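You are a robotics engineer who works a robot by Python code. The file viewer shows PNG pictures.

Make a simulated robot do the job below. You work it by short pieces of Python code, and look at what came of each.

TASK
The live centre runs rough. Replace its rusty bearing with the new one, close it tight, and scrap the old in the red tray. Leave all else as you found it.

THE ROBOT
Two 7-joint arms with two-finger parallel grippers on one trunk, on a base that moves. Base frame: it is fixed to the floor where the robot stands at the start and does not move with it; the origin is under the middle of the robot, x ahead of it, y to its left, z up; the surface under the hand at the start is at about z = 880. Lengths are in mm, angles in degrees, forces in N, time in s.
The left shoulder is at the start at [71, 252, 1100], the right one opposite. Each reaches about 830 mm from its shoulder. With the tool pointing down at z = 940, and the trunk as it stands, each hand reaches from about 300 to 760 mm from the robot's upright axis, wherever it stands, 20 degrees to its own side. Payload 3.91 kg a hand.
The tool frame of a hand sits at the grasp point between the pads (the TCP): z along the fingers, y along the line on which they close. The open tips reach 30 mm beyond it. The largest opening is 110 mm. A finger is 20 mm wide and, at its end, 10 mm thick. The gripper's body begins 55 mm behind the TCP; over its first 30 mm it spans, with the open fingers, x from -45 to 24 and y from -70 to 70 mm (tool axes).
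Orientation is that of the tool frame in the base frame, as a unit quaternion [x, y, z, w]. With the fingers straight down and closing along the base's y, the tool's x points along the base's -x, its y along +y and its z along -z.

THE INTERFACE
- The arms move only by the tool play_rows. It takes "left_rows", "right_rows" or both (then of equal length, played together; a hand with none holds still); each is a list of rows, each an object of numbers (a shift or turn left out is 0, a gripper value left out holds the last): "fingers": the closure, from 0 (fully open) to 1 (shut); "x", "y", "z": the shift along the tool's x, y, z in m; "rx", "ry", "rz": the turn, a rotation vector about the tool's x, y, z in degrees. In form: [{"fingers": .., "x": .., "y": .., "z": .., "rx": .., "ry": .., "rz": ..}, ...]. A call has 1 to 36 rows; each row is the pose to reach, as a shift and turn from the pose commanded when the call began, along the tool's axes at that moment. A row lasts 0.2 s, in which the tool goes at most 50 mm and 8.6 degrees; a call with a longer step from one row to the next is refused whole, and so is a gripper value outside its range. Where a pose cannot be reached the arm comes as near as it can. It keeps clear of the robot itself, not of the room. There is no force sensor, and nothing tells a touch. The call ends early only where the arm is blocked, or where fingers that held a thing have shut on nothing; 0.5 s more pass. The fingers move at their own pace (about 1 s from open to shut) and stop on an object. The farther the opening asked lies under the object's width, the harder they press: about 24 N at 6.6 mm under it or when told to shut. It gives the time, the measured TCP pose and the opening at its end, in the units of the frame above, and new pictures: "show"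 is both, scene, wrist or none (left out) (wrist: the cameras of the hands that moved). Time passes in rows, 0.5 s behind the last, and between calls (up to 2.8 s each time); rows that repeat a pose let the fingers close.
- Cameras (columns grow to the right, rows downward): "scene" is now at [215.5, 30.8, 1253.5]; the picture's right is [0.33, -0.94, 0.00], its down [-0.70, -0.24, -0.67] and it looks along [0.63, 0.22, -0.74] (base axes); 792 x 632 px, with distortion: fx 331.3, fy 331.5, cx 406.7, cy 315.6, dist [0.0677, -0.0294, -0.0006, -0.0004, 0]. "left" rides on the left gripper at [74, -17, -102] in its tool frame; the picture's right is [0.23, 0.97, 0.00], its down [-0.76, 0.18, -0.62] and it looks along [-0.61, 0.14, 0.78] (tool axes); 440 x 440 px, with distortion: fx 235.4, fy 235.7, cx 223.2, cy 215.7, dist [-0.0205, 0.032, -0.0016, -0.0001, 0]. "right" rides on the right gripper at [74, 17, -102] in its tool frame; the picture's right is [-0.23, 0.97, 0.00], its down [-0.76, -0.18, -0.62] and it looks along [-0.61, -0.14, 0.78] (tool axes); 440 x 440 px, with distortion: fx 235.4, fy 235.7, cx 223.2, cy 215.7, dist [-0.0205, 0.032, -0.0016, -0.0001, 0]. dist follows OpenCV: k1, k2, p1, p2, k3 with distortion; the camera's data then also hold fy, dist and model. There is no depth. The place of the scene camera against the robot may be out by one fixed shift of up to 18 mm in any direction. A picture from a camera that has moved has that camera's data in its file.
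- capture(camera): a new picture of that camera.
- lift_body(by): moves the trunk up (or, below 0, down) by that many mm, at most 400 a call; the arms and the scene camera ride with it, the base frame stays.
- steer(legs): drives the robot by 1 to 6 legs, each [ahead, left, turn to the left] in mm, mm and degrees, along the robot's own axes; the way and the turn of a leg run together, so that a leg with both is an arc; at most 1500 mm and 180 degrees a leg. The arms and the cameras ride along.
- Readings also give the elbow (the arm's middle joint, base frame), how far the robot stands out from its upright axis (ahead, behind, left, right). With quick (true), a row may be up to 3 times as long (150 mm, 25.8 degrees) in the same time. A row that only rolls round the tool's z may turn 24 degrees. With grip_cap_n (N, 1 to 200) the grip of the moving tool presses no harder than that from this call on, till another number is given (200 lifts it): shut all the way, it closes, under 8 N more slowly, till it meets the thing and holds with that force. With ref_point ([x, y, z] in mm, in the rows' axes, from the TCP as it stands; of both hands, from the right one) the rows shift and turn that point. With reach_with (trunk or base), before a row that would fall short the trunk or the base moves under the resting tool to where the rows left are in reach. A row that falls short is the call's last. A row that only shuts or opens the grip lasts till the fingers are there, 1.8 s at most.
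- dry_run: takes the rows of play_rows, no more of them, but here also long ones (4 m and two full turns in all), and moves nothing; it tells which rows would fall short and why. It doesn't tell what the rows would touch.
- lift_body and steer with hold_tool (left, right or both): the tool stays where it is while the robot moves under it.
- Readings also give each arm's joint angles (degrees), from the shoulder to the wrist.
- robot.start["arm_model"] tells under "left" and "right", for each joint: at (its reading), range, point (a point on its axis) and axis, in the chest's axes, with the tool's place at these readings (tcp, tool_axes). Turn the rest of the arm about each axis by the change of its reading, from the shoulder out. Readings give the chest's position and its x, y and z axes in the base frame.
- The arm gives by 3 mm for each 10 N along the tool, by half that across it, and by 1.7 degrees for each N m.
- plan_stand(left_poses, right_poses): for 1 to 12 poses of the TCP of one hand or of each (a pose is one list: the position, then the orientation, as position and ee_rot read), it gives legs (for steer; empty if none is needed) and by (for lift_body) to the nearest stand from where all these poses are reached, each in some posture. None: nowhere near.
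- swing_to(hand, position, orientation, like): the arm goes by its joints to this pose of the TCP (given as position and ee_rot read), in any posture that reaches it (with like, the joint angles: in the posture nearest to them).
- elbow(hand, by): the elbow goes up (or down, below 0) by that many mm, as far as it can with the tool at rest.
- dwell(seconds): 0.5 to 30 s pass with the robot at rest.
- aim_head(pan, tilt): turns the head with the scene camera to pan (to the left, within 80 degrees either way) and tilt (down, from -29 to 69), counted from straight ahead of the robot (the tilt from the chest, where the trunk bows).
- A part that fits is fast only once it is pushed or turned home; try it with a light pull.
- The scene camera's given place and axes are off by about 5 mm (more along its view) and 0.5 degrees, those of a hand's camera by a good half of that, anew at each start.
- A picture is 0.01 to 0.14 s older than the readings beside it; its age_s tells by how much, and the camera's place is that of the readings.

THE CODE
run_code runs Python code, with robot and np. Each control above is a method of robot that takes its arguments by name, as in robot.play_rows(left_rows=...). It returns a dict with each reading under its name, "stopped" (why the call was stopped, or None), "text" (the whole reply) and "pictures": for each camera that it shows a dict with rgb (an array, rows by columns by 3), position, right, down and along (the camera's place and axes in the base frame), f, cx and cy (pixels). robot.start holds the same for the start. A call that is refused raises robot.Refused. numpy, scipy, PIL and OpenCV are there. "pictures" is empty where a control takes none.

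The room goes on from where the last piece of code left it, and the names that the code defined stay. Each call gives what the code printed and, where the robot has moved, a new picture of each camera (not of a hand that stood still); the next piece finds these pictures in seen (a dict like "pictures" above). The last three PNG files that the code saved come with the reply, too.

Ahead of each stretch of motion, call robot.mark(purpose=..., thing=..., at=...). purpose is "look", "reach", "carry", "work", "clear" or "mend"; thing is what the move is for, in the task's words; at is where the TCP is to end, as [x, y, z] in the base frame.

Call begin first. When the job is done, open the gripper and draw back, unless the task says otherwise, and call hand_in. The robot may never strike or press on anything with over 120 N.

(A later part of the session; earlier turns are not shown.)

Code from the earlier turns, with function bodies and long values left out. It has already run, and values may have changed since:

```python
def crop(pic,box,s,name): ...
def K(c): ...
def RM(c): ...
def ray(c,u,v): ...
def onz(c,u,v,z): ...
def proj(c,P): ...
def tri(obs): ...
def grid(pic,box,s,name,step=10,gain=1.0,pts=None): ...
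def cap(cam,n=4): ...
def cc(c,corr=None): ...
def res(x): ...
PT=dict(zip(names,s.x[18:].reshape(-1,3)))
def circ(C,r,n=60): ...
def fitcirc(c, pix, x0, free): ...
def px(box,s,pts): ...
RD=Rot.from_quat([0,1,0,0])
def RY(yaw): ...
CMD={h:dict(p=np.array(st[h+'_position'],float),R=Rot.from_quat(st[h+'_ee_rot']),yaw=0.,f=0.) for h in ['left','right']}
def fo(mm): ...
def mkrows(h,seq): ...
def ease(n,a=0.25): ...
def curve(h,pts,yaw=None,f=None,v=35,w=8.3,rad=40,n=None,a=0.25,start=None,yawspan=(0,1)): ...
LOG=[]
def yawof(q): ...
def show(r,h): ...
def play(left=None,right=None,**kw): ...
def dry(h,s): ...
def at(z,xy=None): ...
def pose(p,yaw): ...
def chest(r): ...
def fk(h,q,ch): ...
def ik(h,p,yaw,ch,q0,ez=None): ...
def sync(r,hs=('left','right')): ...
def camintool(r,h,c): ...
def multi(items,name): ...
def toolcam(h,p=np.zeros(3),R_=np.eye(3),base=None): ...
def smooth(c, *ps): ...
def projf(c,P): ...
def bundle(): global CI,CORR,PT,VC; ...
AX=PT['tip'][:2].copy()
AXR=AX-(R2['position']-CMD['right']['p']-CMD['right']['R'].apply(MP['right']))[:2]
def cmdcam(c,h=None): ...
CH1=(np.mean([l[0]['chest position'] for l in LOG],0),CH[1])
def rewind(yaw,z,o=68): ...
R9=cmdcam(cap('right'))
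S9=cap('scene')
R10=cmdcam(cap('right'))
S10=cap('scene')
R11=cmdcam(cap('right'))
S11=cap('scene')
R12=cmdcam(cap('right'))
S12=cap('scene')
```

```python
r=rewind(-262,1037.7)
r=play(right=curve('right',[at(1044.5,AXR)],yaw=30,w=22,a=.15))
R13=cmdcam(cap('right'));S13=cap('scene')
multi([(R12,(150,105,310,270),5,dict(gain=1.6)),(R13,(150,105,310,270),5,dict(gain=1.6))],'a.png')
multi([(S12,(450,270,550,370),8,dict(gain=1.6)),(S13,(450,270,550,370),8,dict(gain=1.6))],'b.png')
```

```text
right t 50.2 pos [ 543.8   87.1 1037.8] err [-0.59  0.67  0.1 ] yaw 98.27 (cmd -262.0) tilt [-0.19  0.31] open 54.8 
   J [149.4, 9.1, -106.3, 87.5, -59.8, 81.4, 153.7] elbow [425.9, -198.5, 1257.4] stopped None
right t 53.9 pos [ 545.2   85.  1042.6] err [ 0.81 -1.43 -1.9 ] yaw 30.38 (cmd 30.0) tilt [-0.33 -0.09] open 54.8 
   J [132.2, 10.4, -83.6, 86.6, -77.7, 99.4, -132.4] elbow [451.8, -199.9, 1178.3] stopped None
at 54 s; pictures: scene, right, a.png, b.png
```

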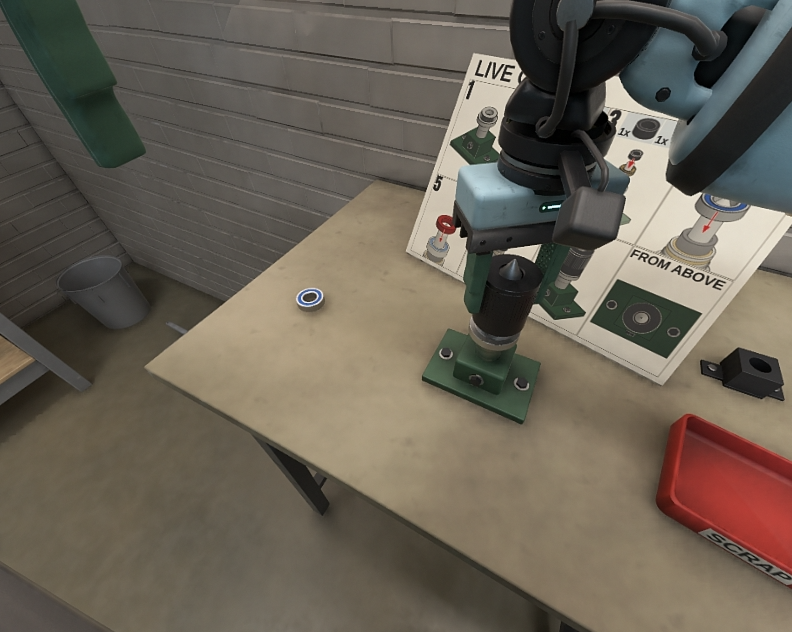

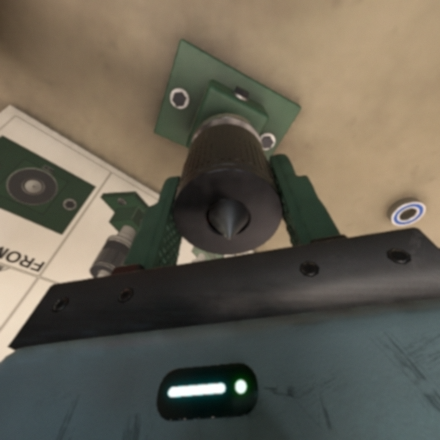

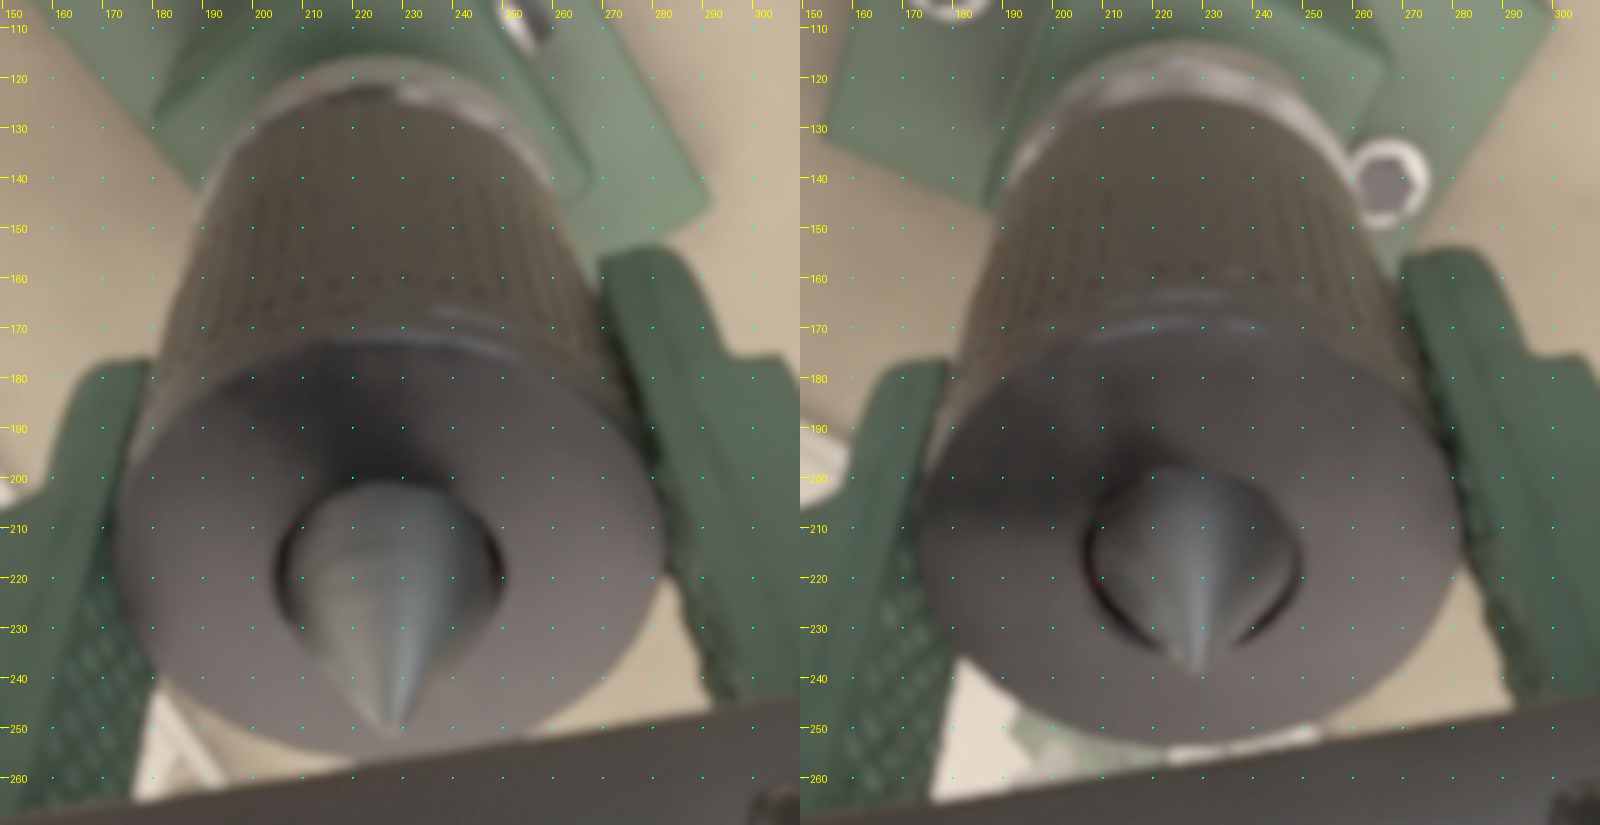

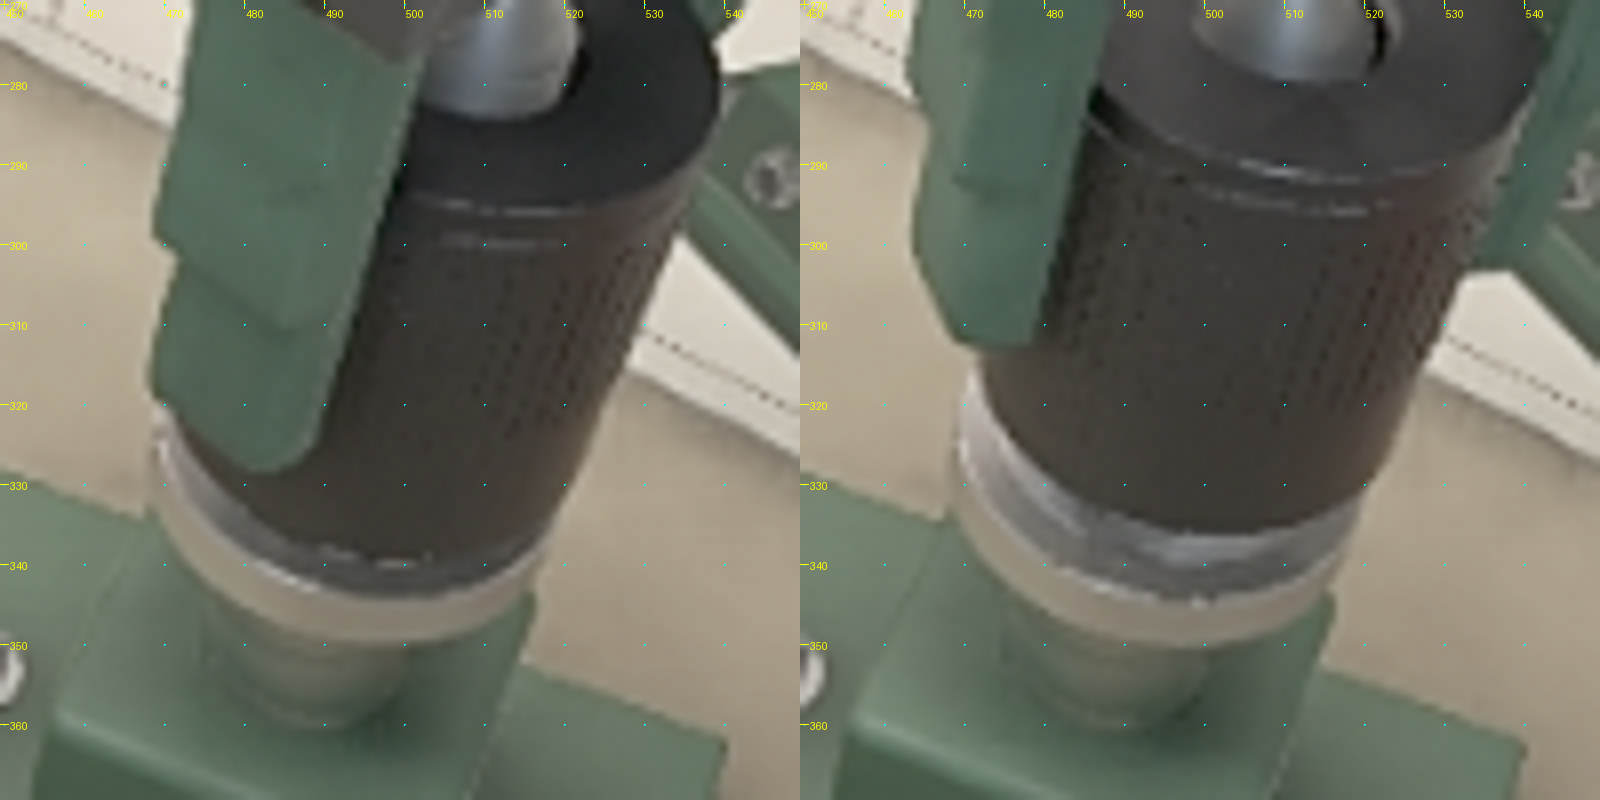

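```python
CAPXY=np.array([440,-25.])
robot.mark(purpose='carry',thing='cap of the live centre',at=[440,-25,933])
r=play(right=curve('right',[at(1138,AXR)],v=12))
R14=cmdcam(cap('right'));S14=cap('scene');L14=cap('left')
multi([(R14,(150,70,310,270),5,dict(gain=1.6)),(L14,(0,110,80,210),9,dict(gain=1.4))],'a.png')
grid(S14,(450,230,560,370),9,'b.png',gain=1.3)
```

```text
right t 56.4 pos [ 544.1   85.9 1136.5] err [-0.29 -0.53 -1.5 ] yaw 30.27 (cmd 30.0) tilt [-0.33 -0.09] open 54.8 
   J [145.5, 7.9, -85.7, 76.8, -66.2, 103.0, -137.6] elbow [428.7, -187.8, 1247.6] stopped None
at 56 s; pictures: scene, right, a.png, b.png
```

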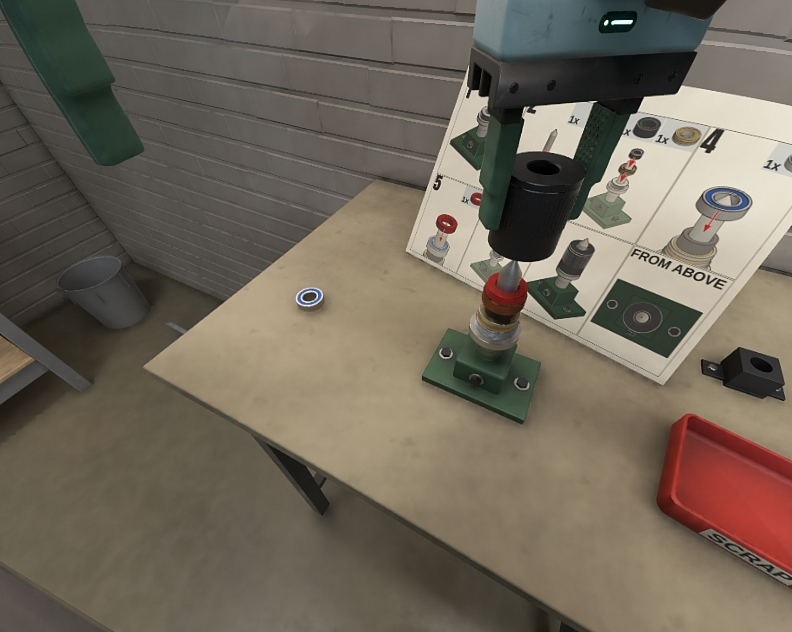

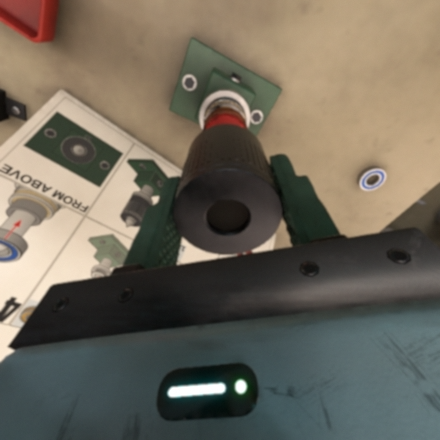

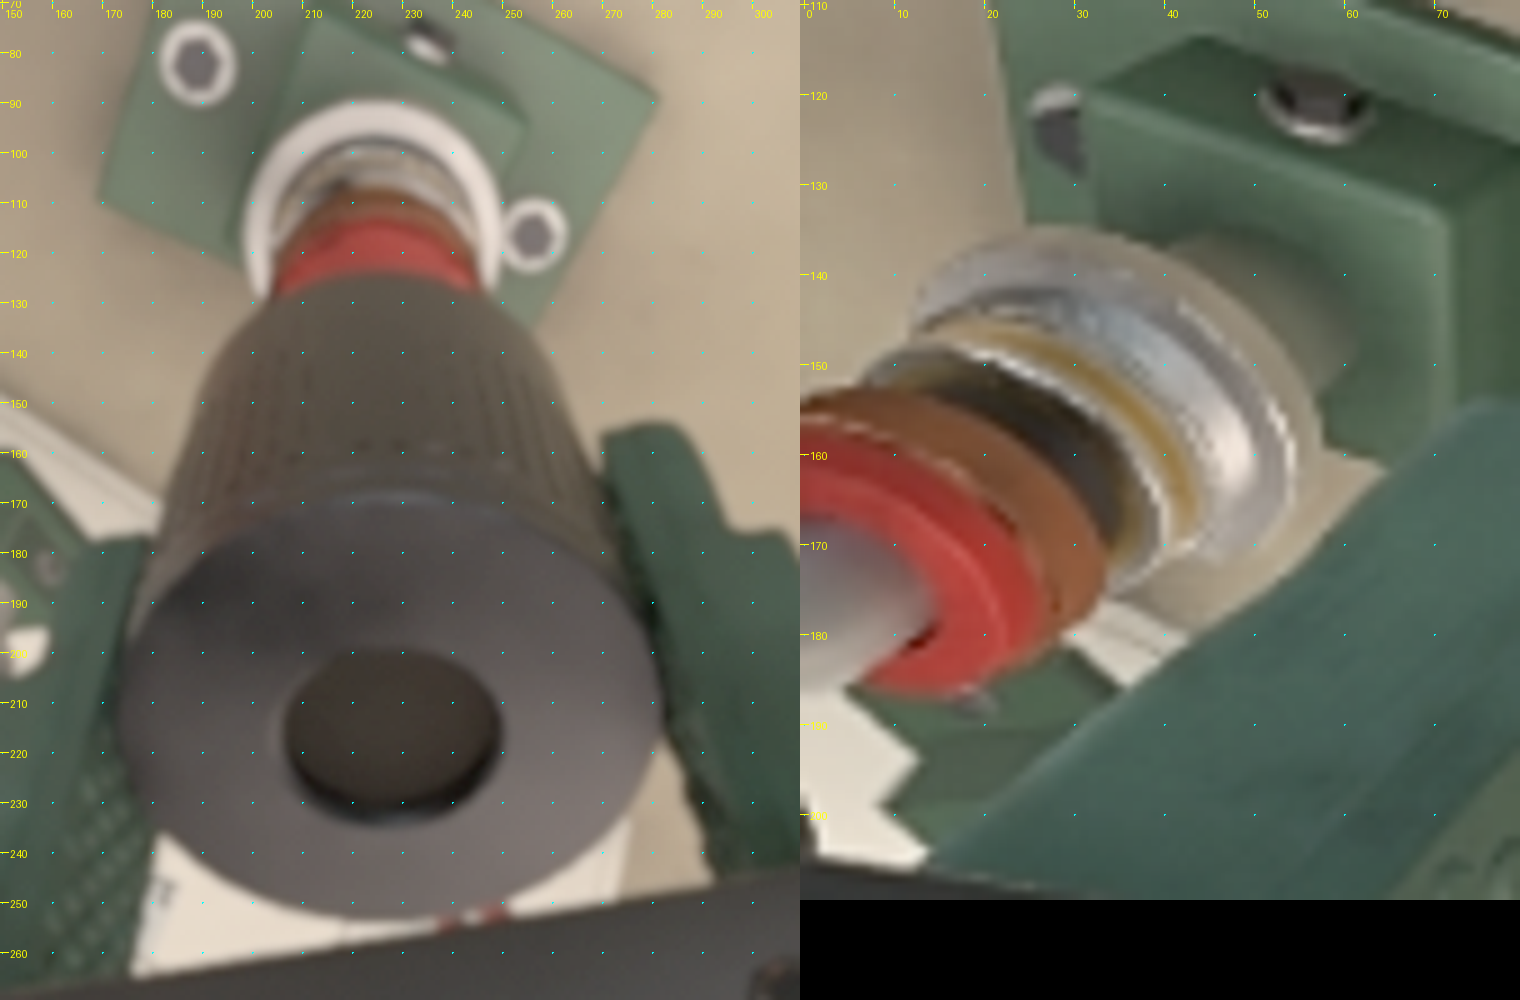

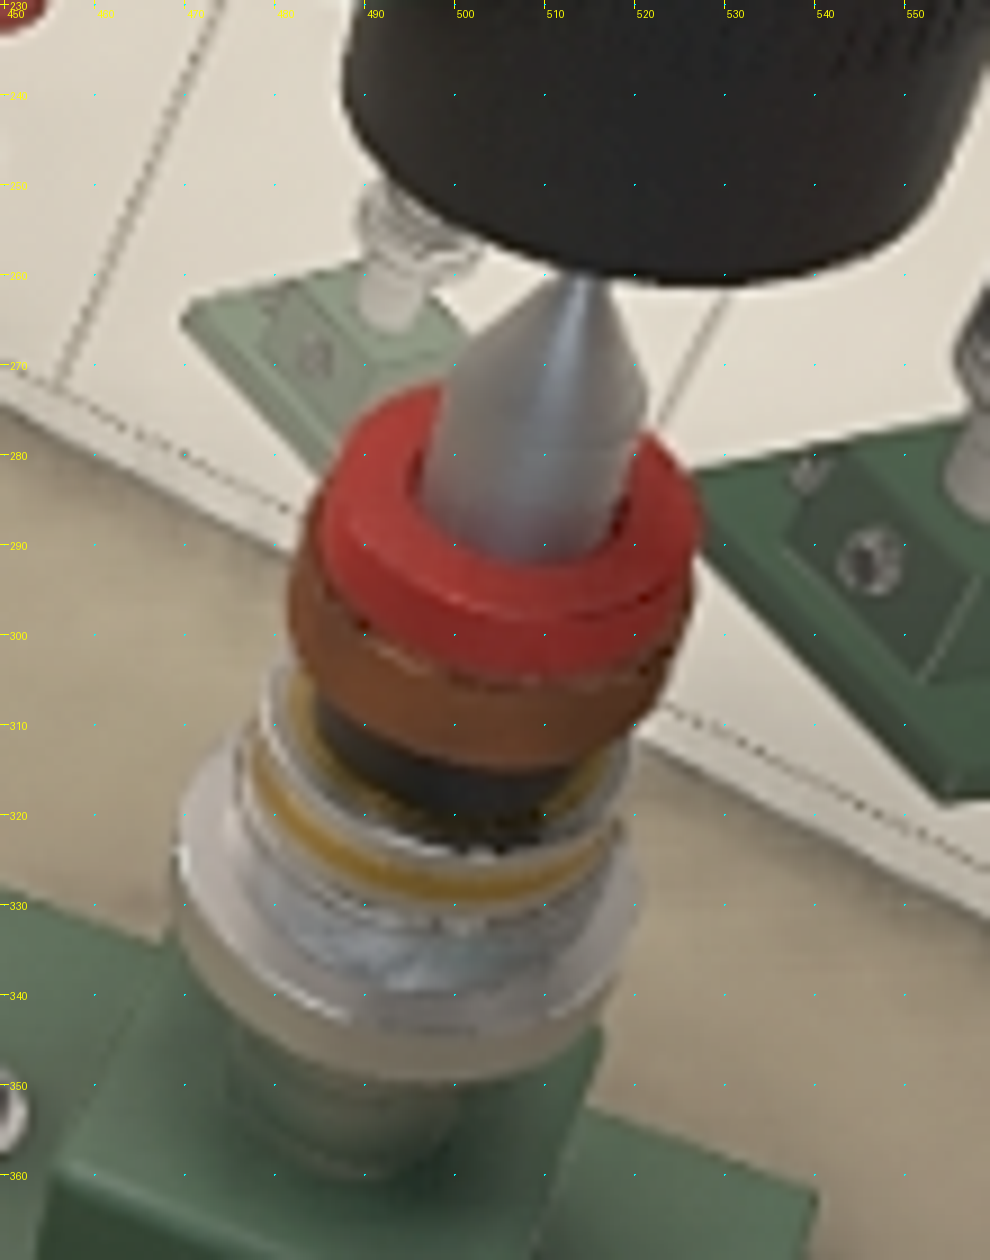

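```python
S=VC['S1'];b=(450,230)
def fc(name,c,pts,z,r,free=[2,3]): print(name,*fitcirc(c,pts,[AX[0],AX[1],z,r],free))
fc('ring top',S,px(b,9,[(440,382),(380,402),(340,450),(340,510),(400,577),(480,610),(560,616),(650,590),(702,520),(690,470),(650,432)]),1037,19)
fc('ring bot',S,px(b,9,[(322,550),(345,605),(400,645),(480,675),(560,680),(620,665),(670,635)]),1027,19)
fc('ring bot',S,px(b,9,[(322,550),(345,605),(400,645),(480,675),(560,680),(620,665),(670,635)]),1027,19,[2])
fc('old bot',S,px(b,9,[(288,620),(310,690),(370,740),(440,765),(510,772),(600,752),(655,705)]),1017,21)
fc('old bot',S,px(b,9,[(288,620),(310,690),(370,740),(440,765),(510,772),(600,752),(655,705)]),1017,21,[2])
fc('thrust top',S,px(b,9,[(263,710),(290,780),(370,835),(470,857),(570,838),(625,785)]),1003,21)
fc('flange top',S,px(b,9,[(178,850),(220,940),(330,1010),(450,1035),(570,1005),(640,910)]),980,27)
fc('cap bottom (held)',S,px(b,9,[(343,90),(380,170),(460,230),(580,272),(720,287),(850,265),(935,200)]),1085,27)
fc('cap bottom (held)',S,px(b,9,[(343,90),(380,170),(460,230),(580,272),(720,287),(850,265),(935,200)]),1085,27,[0,1,2])
fc('cap bottom (start)',S,px((410,245),7,[(420,545),(445,605),(520,668),(620,696),(700,683),(748,652)]),980,27)
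L=VC['L1'];b=(0-800/9,110)
fc('L ring top',L,px(b,9,[(810,472),(880,492),(950,545),(1000,620),(985,680),(920,697),(860,690)]),1037,19)
fc('L old bot',L,px(b,9,[(860,387),(940,400),(1020,445),(1085,515),(1108,575)]),1017,21)
# cap in hand
def downcam(h): return cc(toolcam(h,np.zeros(3),RD.as_matrix()))
T=downcam('right')
print('held',fitcirc(T,px((150,70),5,[(118,700),(140,800),(230,885),(390,922),(560,870),(640,780),(663,700),(390,500),(250,533),(540,540)]),[0,0,12,27.4],[0,1,2]))
print('hole',fitcirc(T,px((150,70),5,[(283,728),(310,795),(390,828),(470,800),(504,735),(390,646)]),[0,0,12,11],[0,1,3]))
print('R12',fitcirc(T,px((150,105),5,[(113,530),(135,630),(230,725),(350,762),(540,730),(640,630),(665,540),(390,340),(250,370),(540,380)]),[0,0,12,27.4],[0,1,2]))
```

```text
ring top [ 543.75   86.09 1036.56   18.92] [-0.38 -0.1  -0.21  0.18  0.33  0.14 -0.28 -0.5   0.23  0.59  0.  ]
ring bot [ 543.75   86.09 1028.24   19.72] [-0.77  0.05 -0.2   0.02  0.17  0.14  0.59]
ring bot [ 543.75   86.09 1027.34   19.  ] [-0.33  0.12 -0.34 -0.17  0.1   0.31  1.1 ]
old bot [ 543.75   86.09 1014.5    20.5 ] [-0.39  0.23  0.28 -0.07 -0.23 -0.16  0.34]
old bot [ 543.75   86.09 1015.14   21.  ] [-0.77  0.15  0.36  0.05 -0.17 -0.3  -0.11]
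thrust top [ 543.75   86.09 1000.75   20.83] [-0.08  0.4   0.01 -0.21 -0.14  0.02]
flange top [543.75  86.09 977.41  27.59] [-0.12  0.27 -0.24  0.08  0.01  0.01]
cap bottom (held) [ 543.75   86.09 1086.31   27.59] [-0.58 -0.06  0.07 -0.18  0.01  0.41  0.33]
cap bottom (held) [ 538.74   86.   1089.55   27.  ] [-0.19  0.21  0.2  -0.2  -0.16  0.13  0.01]
cap bottom (start) [543.75  86.09 978.01  27.09] [ 0.08 -0.35 -0.18  0.32  0.12 -0.  ]
L ring top [ 543.75   86.09 1039.02   19.04] [-0.62  0.62  0.04 -0.   -0.11 -0.31  0.39]
L old bot [ 543.75   86.09 1018.26   21.05] [-0.03  0.44  0.05 -0.39 -0.07]
held (array([ 0.27, -0.36,  8.74, 27.4 ]), array([ 0.1 ,  0.16,  0.04, -0.17, -0.24, -0.08,  0.66,  0.01, -0.15, -0.36]))
hole (array([-2.13,  0.74, 12.  , 11.22]), array([-0.18, -0.22,  0.44, -0.08, -0.27,  0.3 ]))
R12 (array([ 0.47, -0.3 , 11.14, 27.4 ]), array([ 0.45, -0.18, -0.25, -0.17,  0.34, -0.16,  0.32,  0.01,  0.1 , -0.51]))
at 56 s; pictures: none, as the robot has not moved
```

```python
CAPXY=np.array([428,-12.])
s=curve('right',[at(1138,CAPXY),at(942,CAPXY)],yaw=10,v=35,rad=75,yawspan=(0,.6))
s+=[(at(z,CAPXY),10,None) for z in (938,935,933.5)]
dry('right',s)
robot.mark(purpose='carry',thing='cap of the live centre',at=list(at(933,CAPXY)))
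r=play(right=s)
R15=cmdcam(cap('right'));S15=cap('scene')
multi([(R14,(150,105,310,270),5,dict(gain=1.6)),(R15,(150,105,310,270),5,dict(gain=1.6))],'a.png')
```

```text
every row is in reach
right t 59.7 pos [428.  -12.2 933.1] err [ 0.  -0.2 -0.4] yaw 10.21 (cmd 10.0) tilt [-0.12  0.1 ] open 54.8 
   J [133.3, 30.8, -99.5, 127.2, -82.0, 81.0, -95.4] elbow [422.5, -321.4, 1168.2] stopped None
at 60 s; pictures: scene, right, a.png
```

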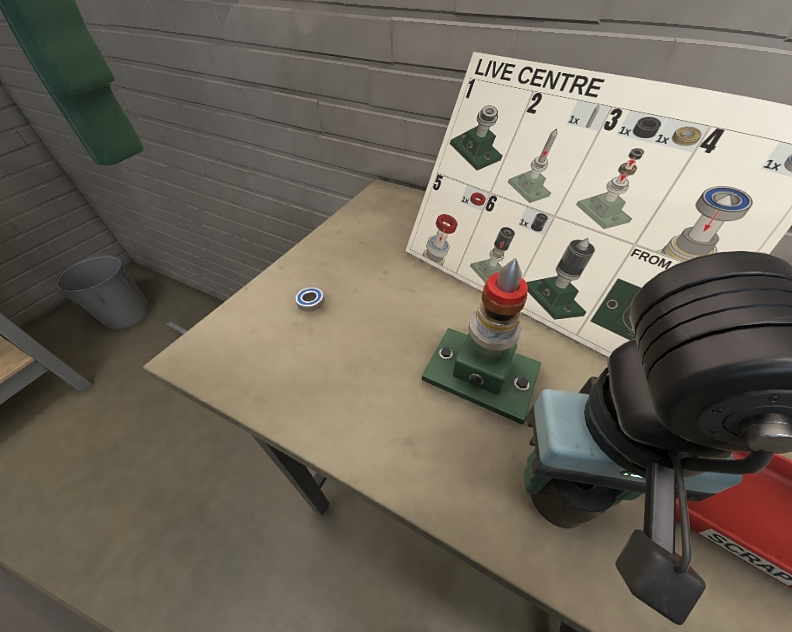

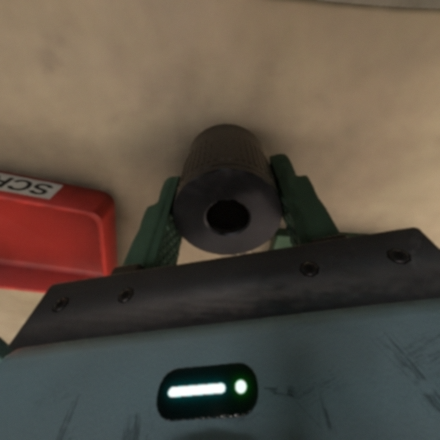

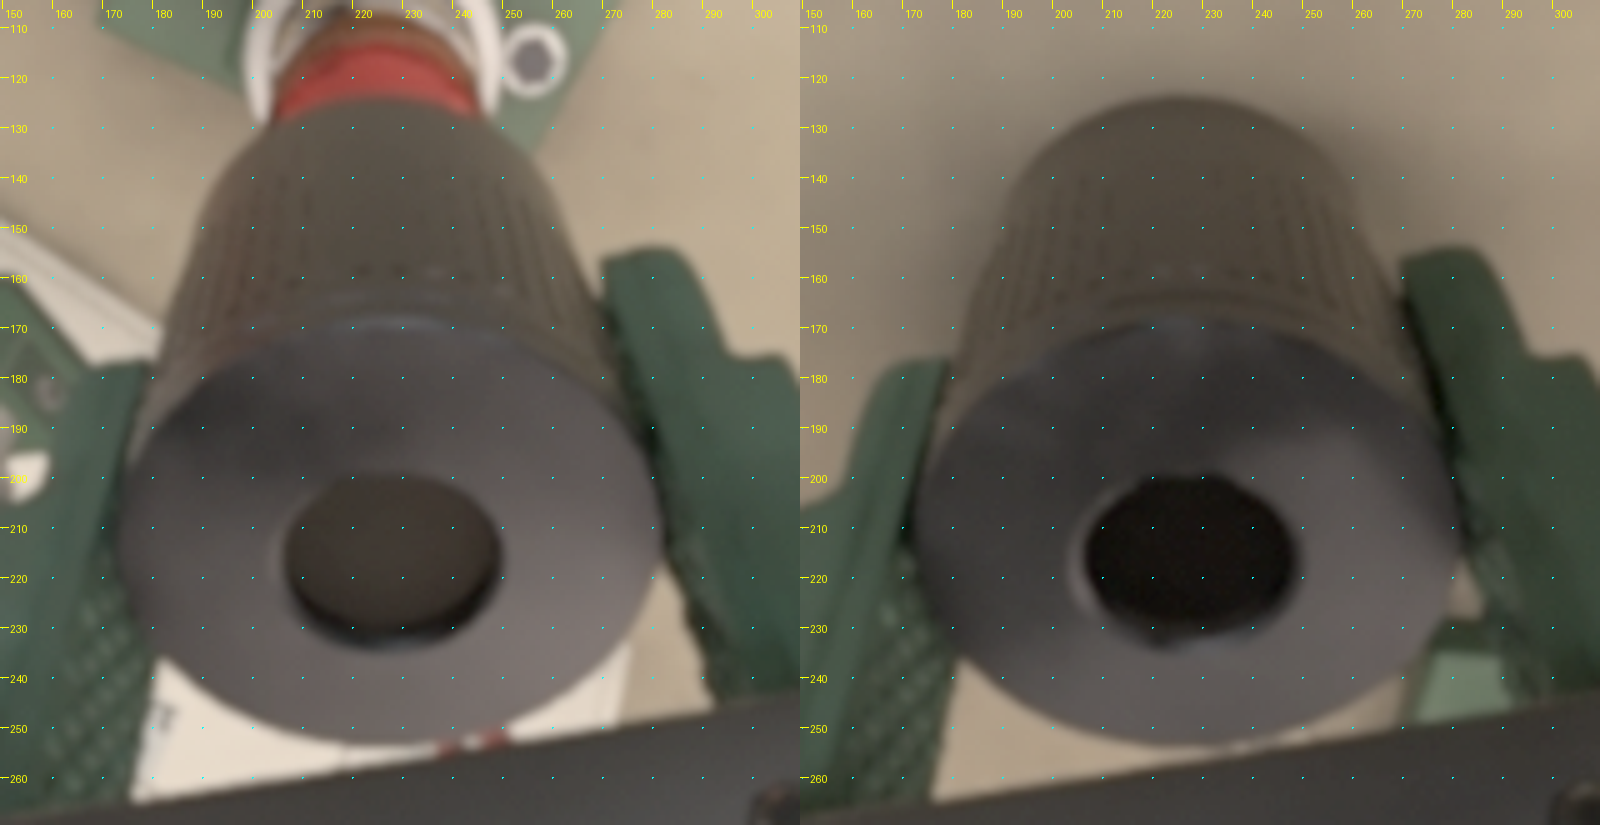

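```python
robot.mark(purpose='clear',thing='cap of the live centre',at=[450,-160,1105])
r=play(right=[(at(933.5,CAPXY),10,fo(70))])
R16=cmdcam(cap('right'))
r=play(right=curve('right',[at(1040,CAPXY),[450,-160,1105]],v=35,rad=55))
R17=cmdcam(cap('right'));S17=cap('scene')
multi([(R15,(150,105,310,270),5,dict(gain=1.6)),(R16,(150,105,310,270),5,dict(gain=1.6))],'a.png')
q0=np.array(r['left_joint angles'])
for tgt in [at(1160),np.array([530,130,1150]),at(1125)]:
    q1,e,el=ik('left',tgt,-10,CH1,np.array([140,20,-85,80,-70,100,-100.]));print(tgt,q1,e,el)
    for t in np.linspace(0,1,11):
        P,T_,pts=fk('left',q0+(q1-q0)*t,CH1);print('  ',P,T_[:,2],pts[3])
```

```text
right t 60.3 pos [428.  -12.  933.3] err [ 0.   0.  -0.2] yaw 10.21 (cmd 10.0) tilt [-0.12  0.1 ] open 70.0 
   J [133.3, 30.8, -99.4, 127.1, -82.0, 81.0, -95.4] elbow [422.5, -321.4, 1168.2] stopped None
right t 62.7 pos [ 449.2 -161.2 1105. ] err [-0.8 -1.2  0. ] yaw 10.33 (cmd 10.0) tilt [-0.12  0.1 ] open 70.0 
   J [147.7, 54.6, -86.0, 119.7, -61.8, 104.4, -120.9] elbow [320.9, -426.8, 1202.4] stopped None
[ 543.75   86.09 1160.  ] [ 144.39    8.96  -80.26   76.01  -68.59  108.12 -117.38] 6.286724582280293e-06 [ 430.93  353.19 1244.14]
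   [ 401.66  342.06 1212.41] [-0. -0. -1.] [ 193.92  560.08 1334.83]
   [ 405.17  423.16 1225.41] [ 0.1  -0.18 -0.98] [ 148.14  609.1  1284.25]
   [ 407.96  487.53 1210.35] [ 0.18 -0.37 -0.91] [ 128.43  643.64 1217.36]
   [ 423.65  521.98 1175.97] [ 0.21 -0.54 -0.82] [ 139.39  661.32 1147.27]
   [ 456.52  519.   1138.46] [ 0.17 -0.67 -0.72] [ 179.24  660.87 1087.96]
   [ 499.86  478.49 1113.08] [ 0.07 -0.76 -0.65] [ 240.12  642.23 1051.25]
   [ 540.19  407.64 1107.07] [-0.06 -0.77 -0.64] [ 309.73  606.64 1044.18]
   [ 565.01  319.12 1117.42] [-0.17 -0.69 -0.7 ] [ 374.11  556.45 1067.56]
   [ 569.56  227.81 1134.49] [-0.23 -0.52 -0.82] [ 420.61  494.91 1115.93]
   [ 558.85  147.19 1149.31] [-0.17 -0.29 -0.94] [ 440.59  425.82 1179.03]
   [ 543.75   86.09 1160.  ] [ 0.  0. -1.] [ 430.93  353.19 1244.14]
[ 530  130 1150] [ 143.89   17.47  -80.55   86.52  -67.03  107.11 -115.51] 0.00048173258681385414 [ 425.83  402.26 1238.51]
   [ 401.66  342.06 1212.41] [-0. -0. -1.] [ 193.92  560.08 1334.83]
   [ 402.43  418.49 1222.46] [ 0.09 -0.16 -0.98] [ 148.17  606.35 1288.34]
   [ 402.63  478.1  1207.89] [ 0.16 -0.33 -0.93] [ 126.37  640.13 1226.3 ]
   [ 414.15  510.28 1176.51] [ 0.19 -0.49 -0.85] [ 132.91  659.33 1160.33]
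   [ 440.95  509.22 1142.09] [ 0.16 -0.62 -0.77] [ 166.77  662.71 1102.98]
   [ 477.73  475.16 1117.64] [ 0.07 -0.7  -0.71] [ 221.53  650.04 1065.24]
   [ 513.43  414.24 1109.65] [-0.04 -0.71 -0.7 ] [ 286.68  622.11 1054.19]
   [ 537.35  337.09 1116.09] [-0.14 -0.65 -0.75] [ 349.84  580.64 1071.69]
   [ 544.84  256.49 1129.19] [-0.19 -0.5  -0.85] [ 399.22  528.14 1114.12]
   [ 539.39  184.54 1141.2 ] [-0.14 -0.27 -0.95] [ 426.01  467.6  1173.34]
   [ 530.  130. 1150.] [ 0.  0. -1.] [ 425.83  402.26 1238.51]
[ 543.75   86.09 1125.  ] [ 143.19   10.77  -84.37   80.89  -68.33  102.94 -116.25] 4.053603557530258e-06 [ 433.96  363.41 1235.52]
   [ 401.66  342.06 1212.41] [-0. -0. -1.] [ 193.92  560.08 1334.83]
   [ 405.85  421.55 1221.88] [ 0.1  -0.18 -0.98] [ 148.63  608.61 1284.94]
   [ 409.66  483.5  1204.38] [ 0.17 -0.36 -0.92] [ 128.69  643.04 1218.95]
   [ 425.86  515.19 1168.6 ] [ 0.2  -0.53 -0.82] [ 138.67  661.02 1149.49]
   [ 458.14  509.59 1130.07] [ 0.16 -0.67 -0.73] [ 177.01  661.26 1090.1 ]
   [ 499.74  467.07 1103.22] [ 0.07 -0.75 -0.66] [ 236.32  643.72 1052.33]
   [ 537.65  395.22 1094.55] [-0.06 -0.76 -0.65] [ 304.88  609.55 1043.26]
   [ 560.21  307.05 1100.67] [-0.17 -0.68 -0.71] [ 369.24  561.07 1064.  ]
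   [ 563.74  217.79 1112.06] [-0.22 -0.52 -0.83] [ 417.11  501.4  1109.73]
   [ 554.33  141.16 1120.37] [-0.17 -0.28 -0.94] [ 439.84  434.23 1170.9 ]
   [ 543.75   86.09 1125.  ] [ 0.  0. -1.] [ 433.96  363.41 1235.52]
at 63 s; pictures: scene, right, a.png
```

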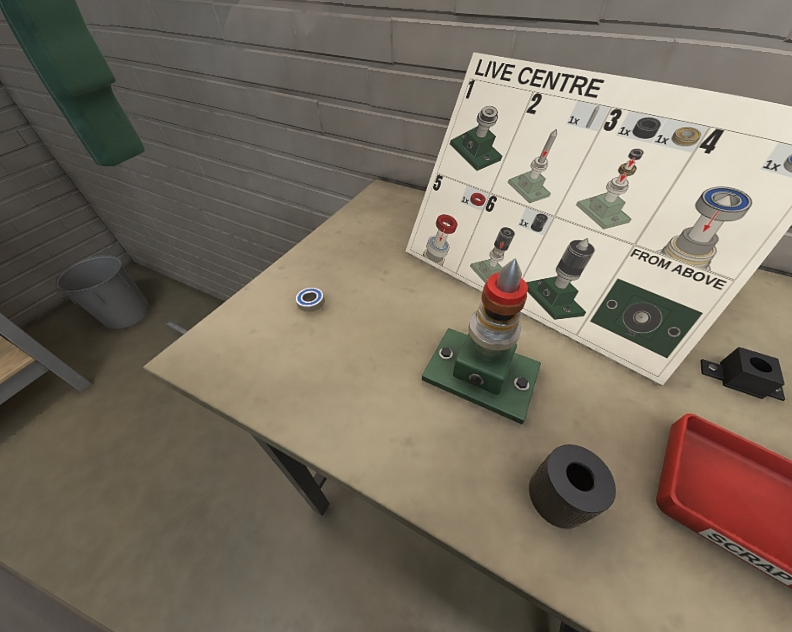

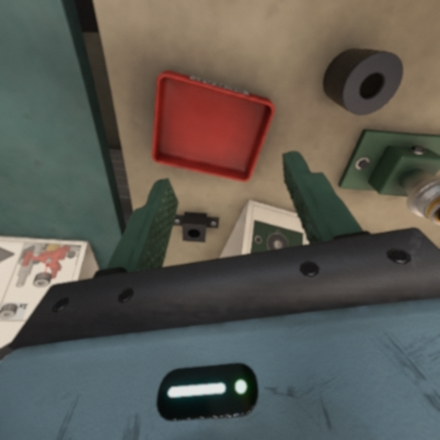

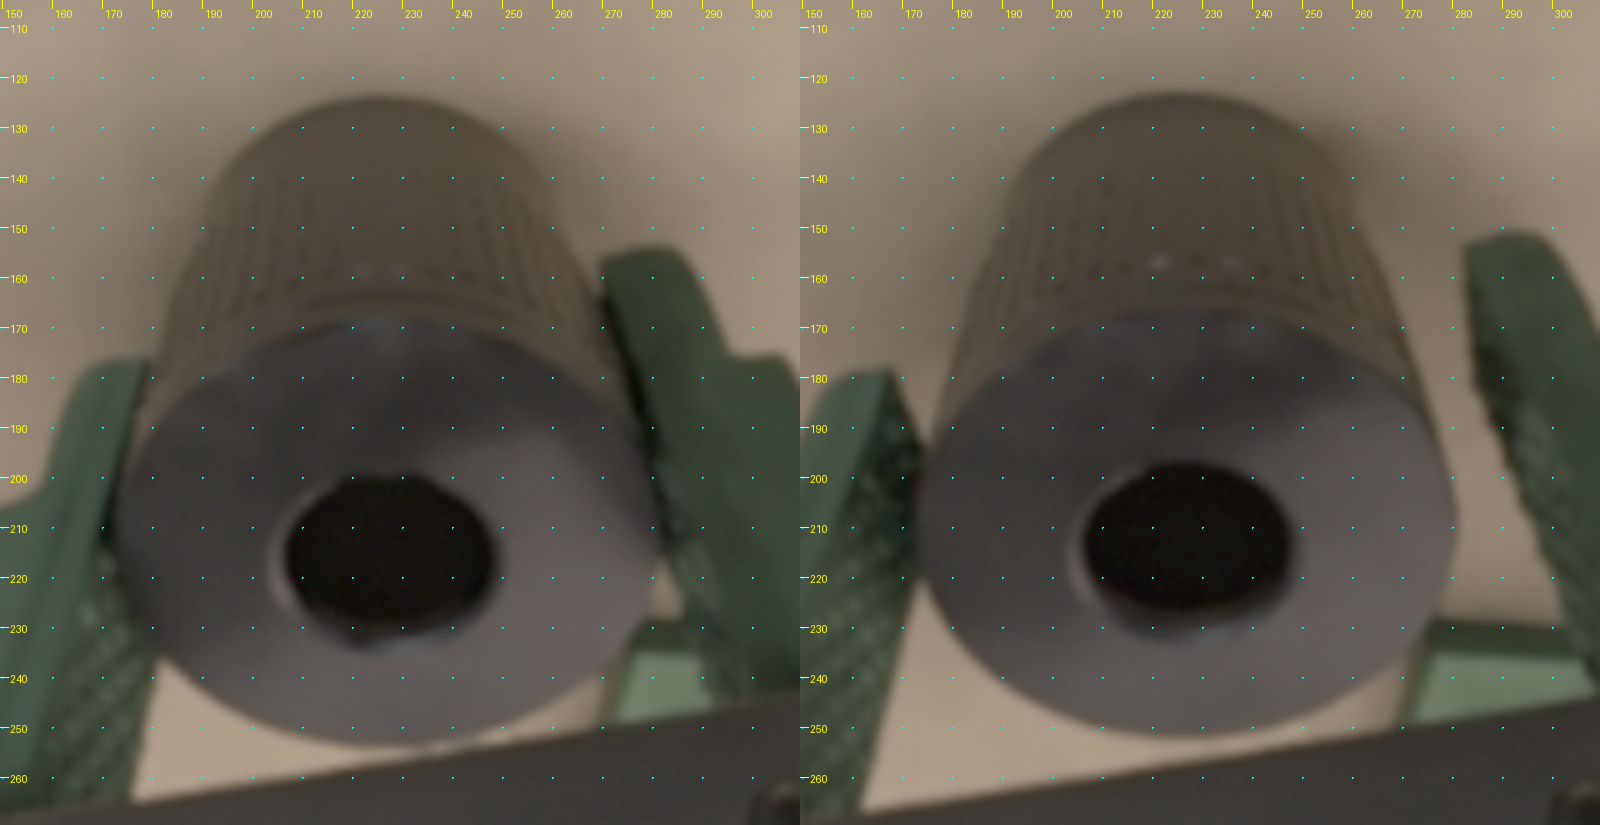

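```python
robot.mark(purpose='reach',thing='red ring',at=list(at(1059)))
q1,e,el=ik('left',at(1145),-10,CH1,np.array([143,12,-86,80,-68,100,-115.]))
try:
    r=robot.swing_to(hand='left',position=list(map(float,at(1145))),orientation=list(map(float,RY(-10).as_quat())),like=list(map(float,q1)))
    CMD['left'].update(p=at(1145),R=RY(-10),yaw=-10);show(r,'left');show(r,'right');print(r['text']);LOG.append((r,{k:dict(v) for k,v in CMD.items()}))
    L18=cap('left');L18c=cmdcam(L18);print(camintool(r,'left',L18))
    grid(L18,(150,50,290,190),8,'a.png',pts=proj(L18c,np.r_[[at(1068.7)],circ(at(1037),19),circ(at(977.5),27.5),list(PT.values())]),gain=1.2)
except robot.Refused as e: print(e)
```

```text
it found no way there; nothing moved
at 63 s; pictures: scene
```

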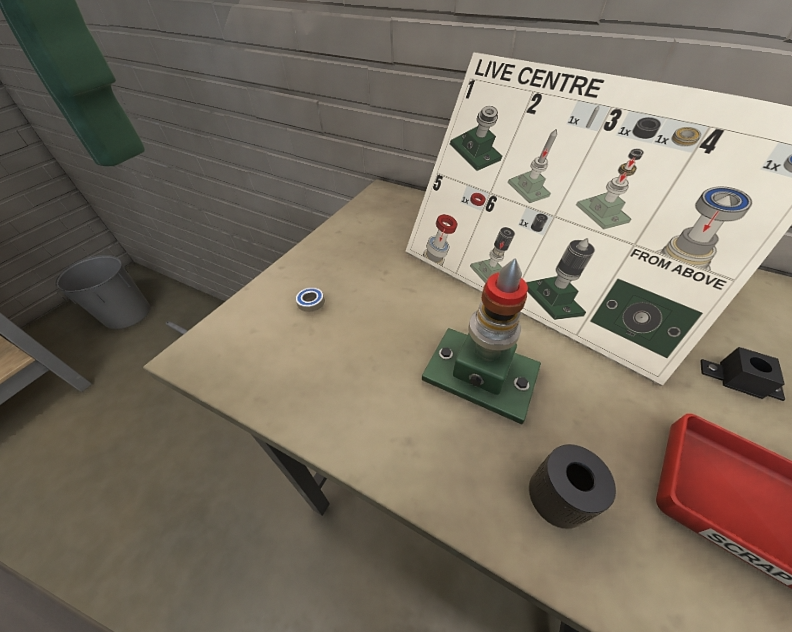

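```python
def swingcheck(tgt,yaw,ez=None):
    q1,e,el=ik('left',np.array(tgt,float),yaw,CH1,np.array([140,20,-85,80,-70,100,-110.]),ez)
    Ps=np.array([fk('left',q0+(q1-q0)*t,CH1)[0] for t in np.linspace(0,1,31)])
    a,b=Ps[0],Ps[-1];t=np.clip((Ps-a)@(b-a)/np.sum((b-a)**2),0,1)
    print(tgt,yaw,q1,'dev %.0f'%np.linalg.norm(Ps-a-t[:,None]*(b-a),axis=1).max(),'sink %.0f'%(min(a[2],b[2])-Ps[:,2].min()),el);return q1
for tgt in [at(1145),[530,130,1130],[520,170,1130],[510,200,1130],[530,220,1120],[500,250,1120]]:
    for ez in [None,1180]: swingcheck(tgt,-10,ez)
dry('left',curve('left',[at(1140),at(1059)],yaw=-10,n=15))
```

```text
[ 543.75   86.09 1145.  ] -10 [ 143.9     9.81  -82.09   78.22  -68.34  105.84 -116.87] dev 198 sink 43 [ 432.2   357.97 1240.59]
[ 543.75   86.09 1145.  ] -10 [ 135.19    7.6   -69.09   78.23  -78.44  115.   -113.95] dev 212 sink 59 [ 448.75  346.83 1199.68]
[530, 130, 1130] -10 [ 143.58   18.5   -83.32   89.14  -66.98  103.87 -115.19] dev 183 sink 28 [ 425.98  407.93 1235.08]
[530, 130, 1130] -10 [ 132.54   15.81  -68.12   89.14  -76.81  115.   -111.34] dev 199 sink 45 [ 447.24  394.48 1184.03]
[520, 170, 1130] -10 [ 145.7    25.57  -85.48   95.42  -64.65  102.76 -116.33] dev 174 sink 23 [ 410.56  447.23 1239.71]
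[520, 170, 1130] -10 [ 132.73   22.78  -68.1    95.42  -74.11  115.   -111.48] dev 189 sink 39 [ 437.05  433.77 1182.8 ]
[510, 200, 1130] -10 [ 147.04   30.9   -86.46   99.99  -63.35  102.55 -117.2 ] dev 169 sink 20 [ 396.64  475.79 1240.19]
[510, 200, 1130] -10 [ 133.01   28.12  -68.02   99.99  -72.01  115.   -111.81] dev 183 sink 35 [ 425.92  462.91 1181.85]
[530, 220, 1120] -10 [ 146.56   32.95  -88.89   98.18  -65.09  101.9  -121.91] dev 178 sink 20 [ 393.61  486.39 1234.4 ]
[530, 220, 1120] -10 [ 133.24   30.93  -70.95   98.18  -73.57  113.45 -117.34] dev 191 sink 32 [ 419.56  477.29 1180.07]
[500, 250, 1120] -10 [ 149.05   39.66  -89.72  106.2   -62.65  101.48 -120.61] dev 167 sink 15 [ 370.1   519.9  1235.43]
[500, 250, 1120] -10 [ 134.15   37.63  -70.57  106.2   -69.71  113.09 -115.26] dev 177 sink 25 [ 399.6   511.36 1180.06]
left hand would fall short: row 7, 8, 9, 10, 11, 12, 13, 14, 15 (row 7: joint 2 at its end (1 is at the shoulder); short by 18.0 mm and 1.0 degrees; another posture of the arm reaches the last pose; with reach_with the robot looks for a place from which the rows are in reach)
at 63 s; pictures: scene
```

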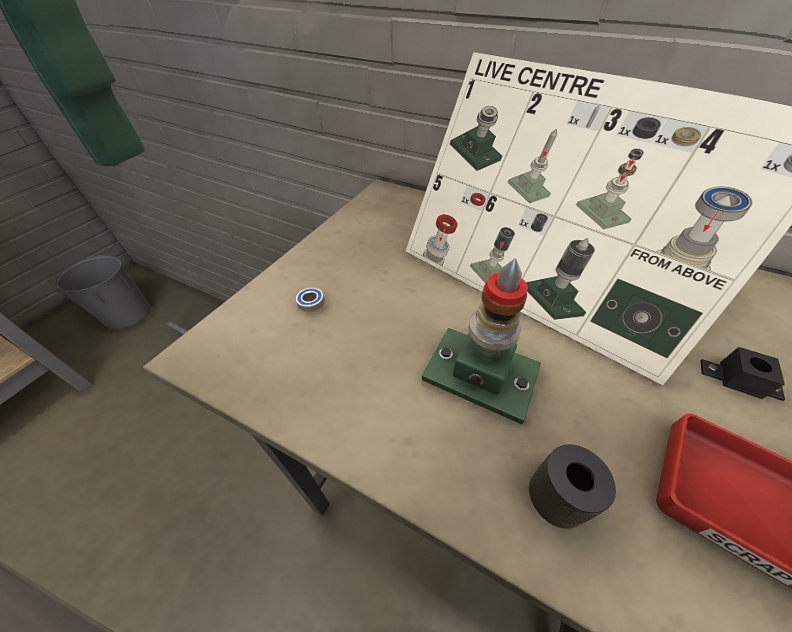

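```python
robot.mark(purpose='reach',thing='red ring',at=list(at(1059)))
for tgt in [[520,170,1130],[510,200,1130],[500,250,1120]]:
    q1=swingcheck(tgt,-10)
    try:
        r=robot.swing_to(hand='left',position=tgt,orientation=list(map(float,RY(-10).as_quat())),like=list(map(float,q1)))
    except robot.Refused as e: print(e);continue
    CMD['left'].update(p=np.array(tgt,float),R=RY(-10),yaw=-10);show(r,'left');show(r,'right');print(r['text']);LOG.append((r,{k:dict(v) for k,v in CMD.items()}))
    L18=cap('left');L18c=cmdcam(L18);print(camintool(r,'left',L18))
    grid(L18,(30,20,400,240),4,'a.png',pts=proj(L18c,np.r_[[at(1068.7)],circ(at(1037),19),circ(at(977.5),27.5),list(PT.values())]),gain=1.2)
    dry('left',curve('left',[at(1125),at(1059)],yaw=-10,n=15))
    break
```

```text
[520, 170, 1130] -10 [ 145.7    25.57  -85.48   95.42  -64.65  102.76 -116.33] dev 174 sink 23 [ 410.56  447.23 1239.71]
it found no way there; nothing moved
[510, 200, 1130] -10 [ 147.04   30.9   -86.46   99.99  -63.35  102.55 -117.2 ] dev 169 sink 20 [ 396.64  475.79 1240.19]
it found no way there; nothing moved
[500, 250, 1120] -10 [ 149.05   39.66  -89.72  106.2   -62.65  101.48 -120.61] dev 167 sink 15 [ 370.1   519.9  1235.43]
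left t 69.5 pos [ 500.1  250.  1120.7] err [0.1 0.  0.7] yaw -10.10 (cmd -10.0) tilt [0. 0.] open 110.0 
   J [145.6, 39.6, -85.5, 106.3, -64.4, 103.7, -119.4] elbow [374.3, 520.0, 1224.1] stopped None
right t 69.5 pos [ 449.3 -160.8 1104.8] err [-0.7 -0.8 -0.2] yaw 10.21 (cmd 10.0) tilt [-0.12  0.1 ] open 70.0 
   J [148.2, 54.6, -86.8, 119.7, -61.7, 104.0, -121.0] elbow [319.8, -426.8, 1205.1] stopped None
clock: 69.5
left_position: [500.1, 250.0, 1120.7]
left_ee_rot: [0.088, 0.996, 0.0, 0.0]
left_opening: 110.0
left_joint angles: [145.6, 39.6, -85.5, 106.3, -64.4, 103.7, -119.4]
left_elbow: [374.3, 520.0, 1224.1]
right_position: [449.3, -160.8, 1104.8]
right_ee_rot: [-0.089, 0.996, 0.001, -0.001]
right_opening: 70.0
right_joint angles: [148.2, 54.6, -86.8, 119.7, -61.7, 104.0, -121.0]
right_elbow: [319.8, -426.8, 1205.1]
trunk travel left (down, up): [-365.0, 150.0]
robot x, y, heading: [58.6, 78.1, -0.2]
stands out: [488.0, 302.0, 507.0, 571.0]
chest position: [113.9, 79.4, 1110.3]
chest axes: [[0.8687, 0.0012, -0.4954], [-0.0014, 1.0, -0.0001], [0.4954, 0.0008, 0.8687]]
head pan, tilt: [19.3, 47.9]
[  72.09  -16.7  -102.5 ]
every row is in reach
at 69 s; pictures: scene, left, a.png
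```

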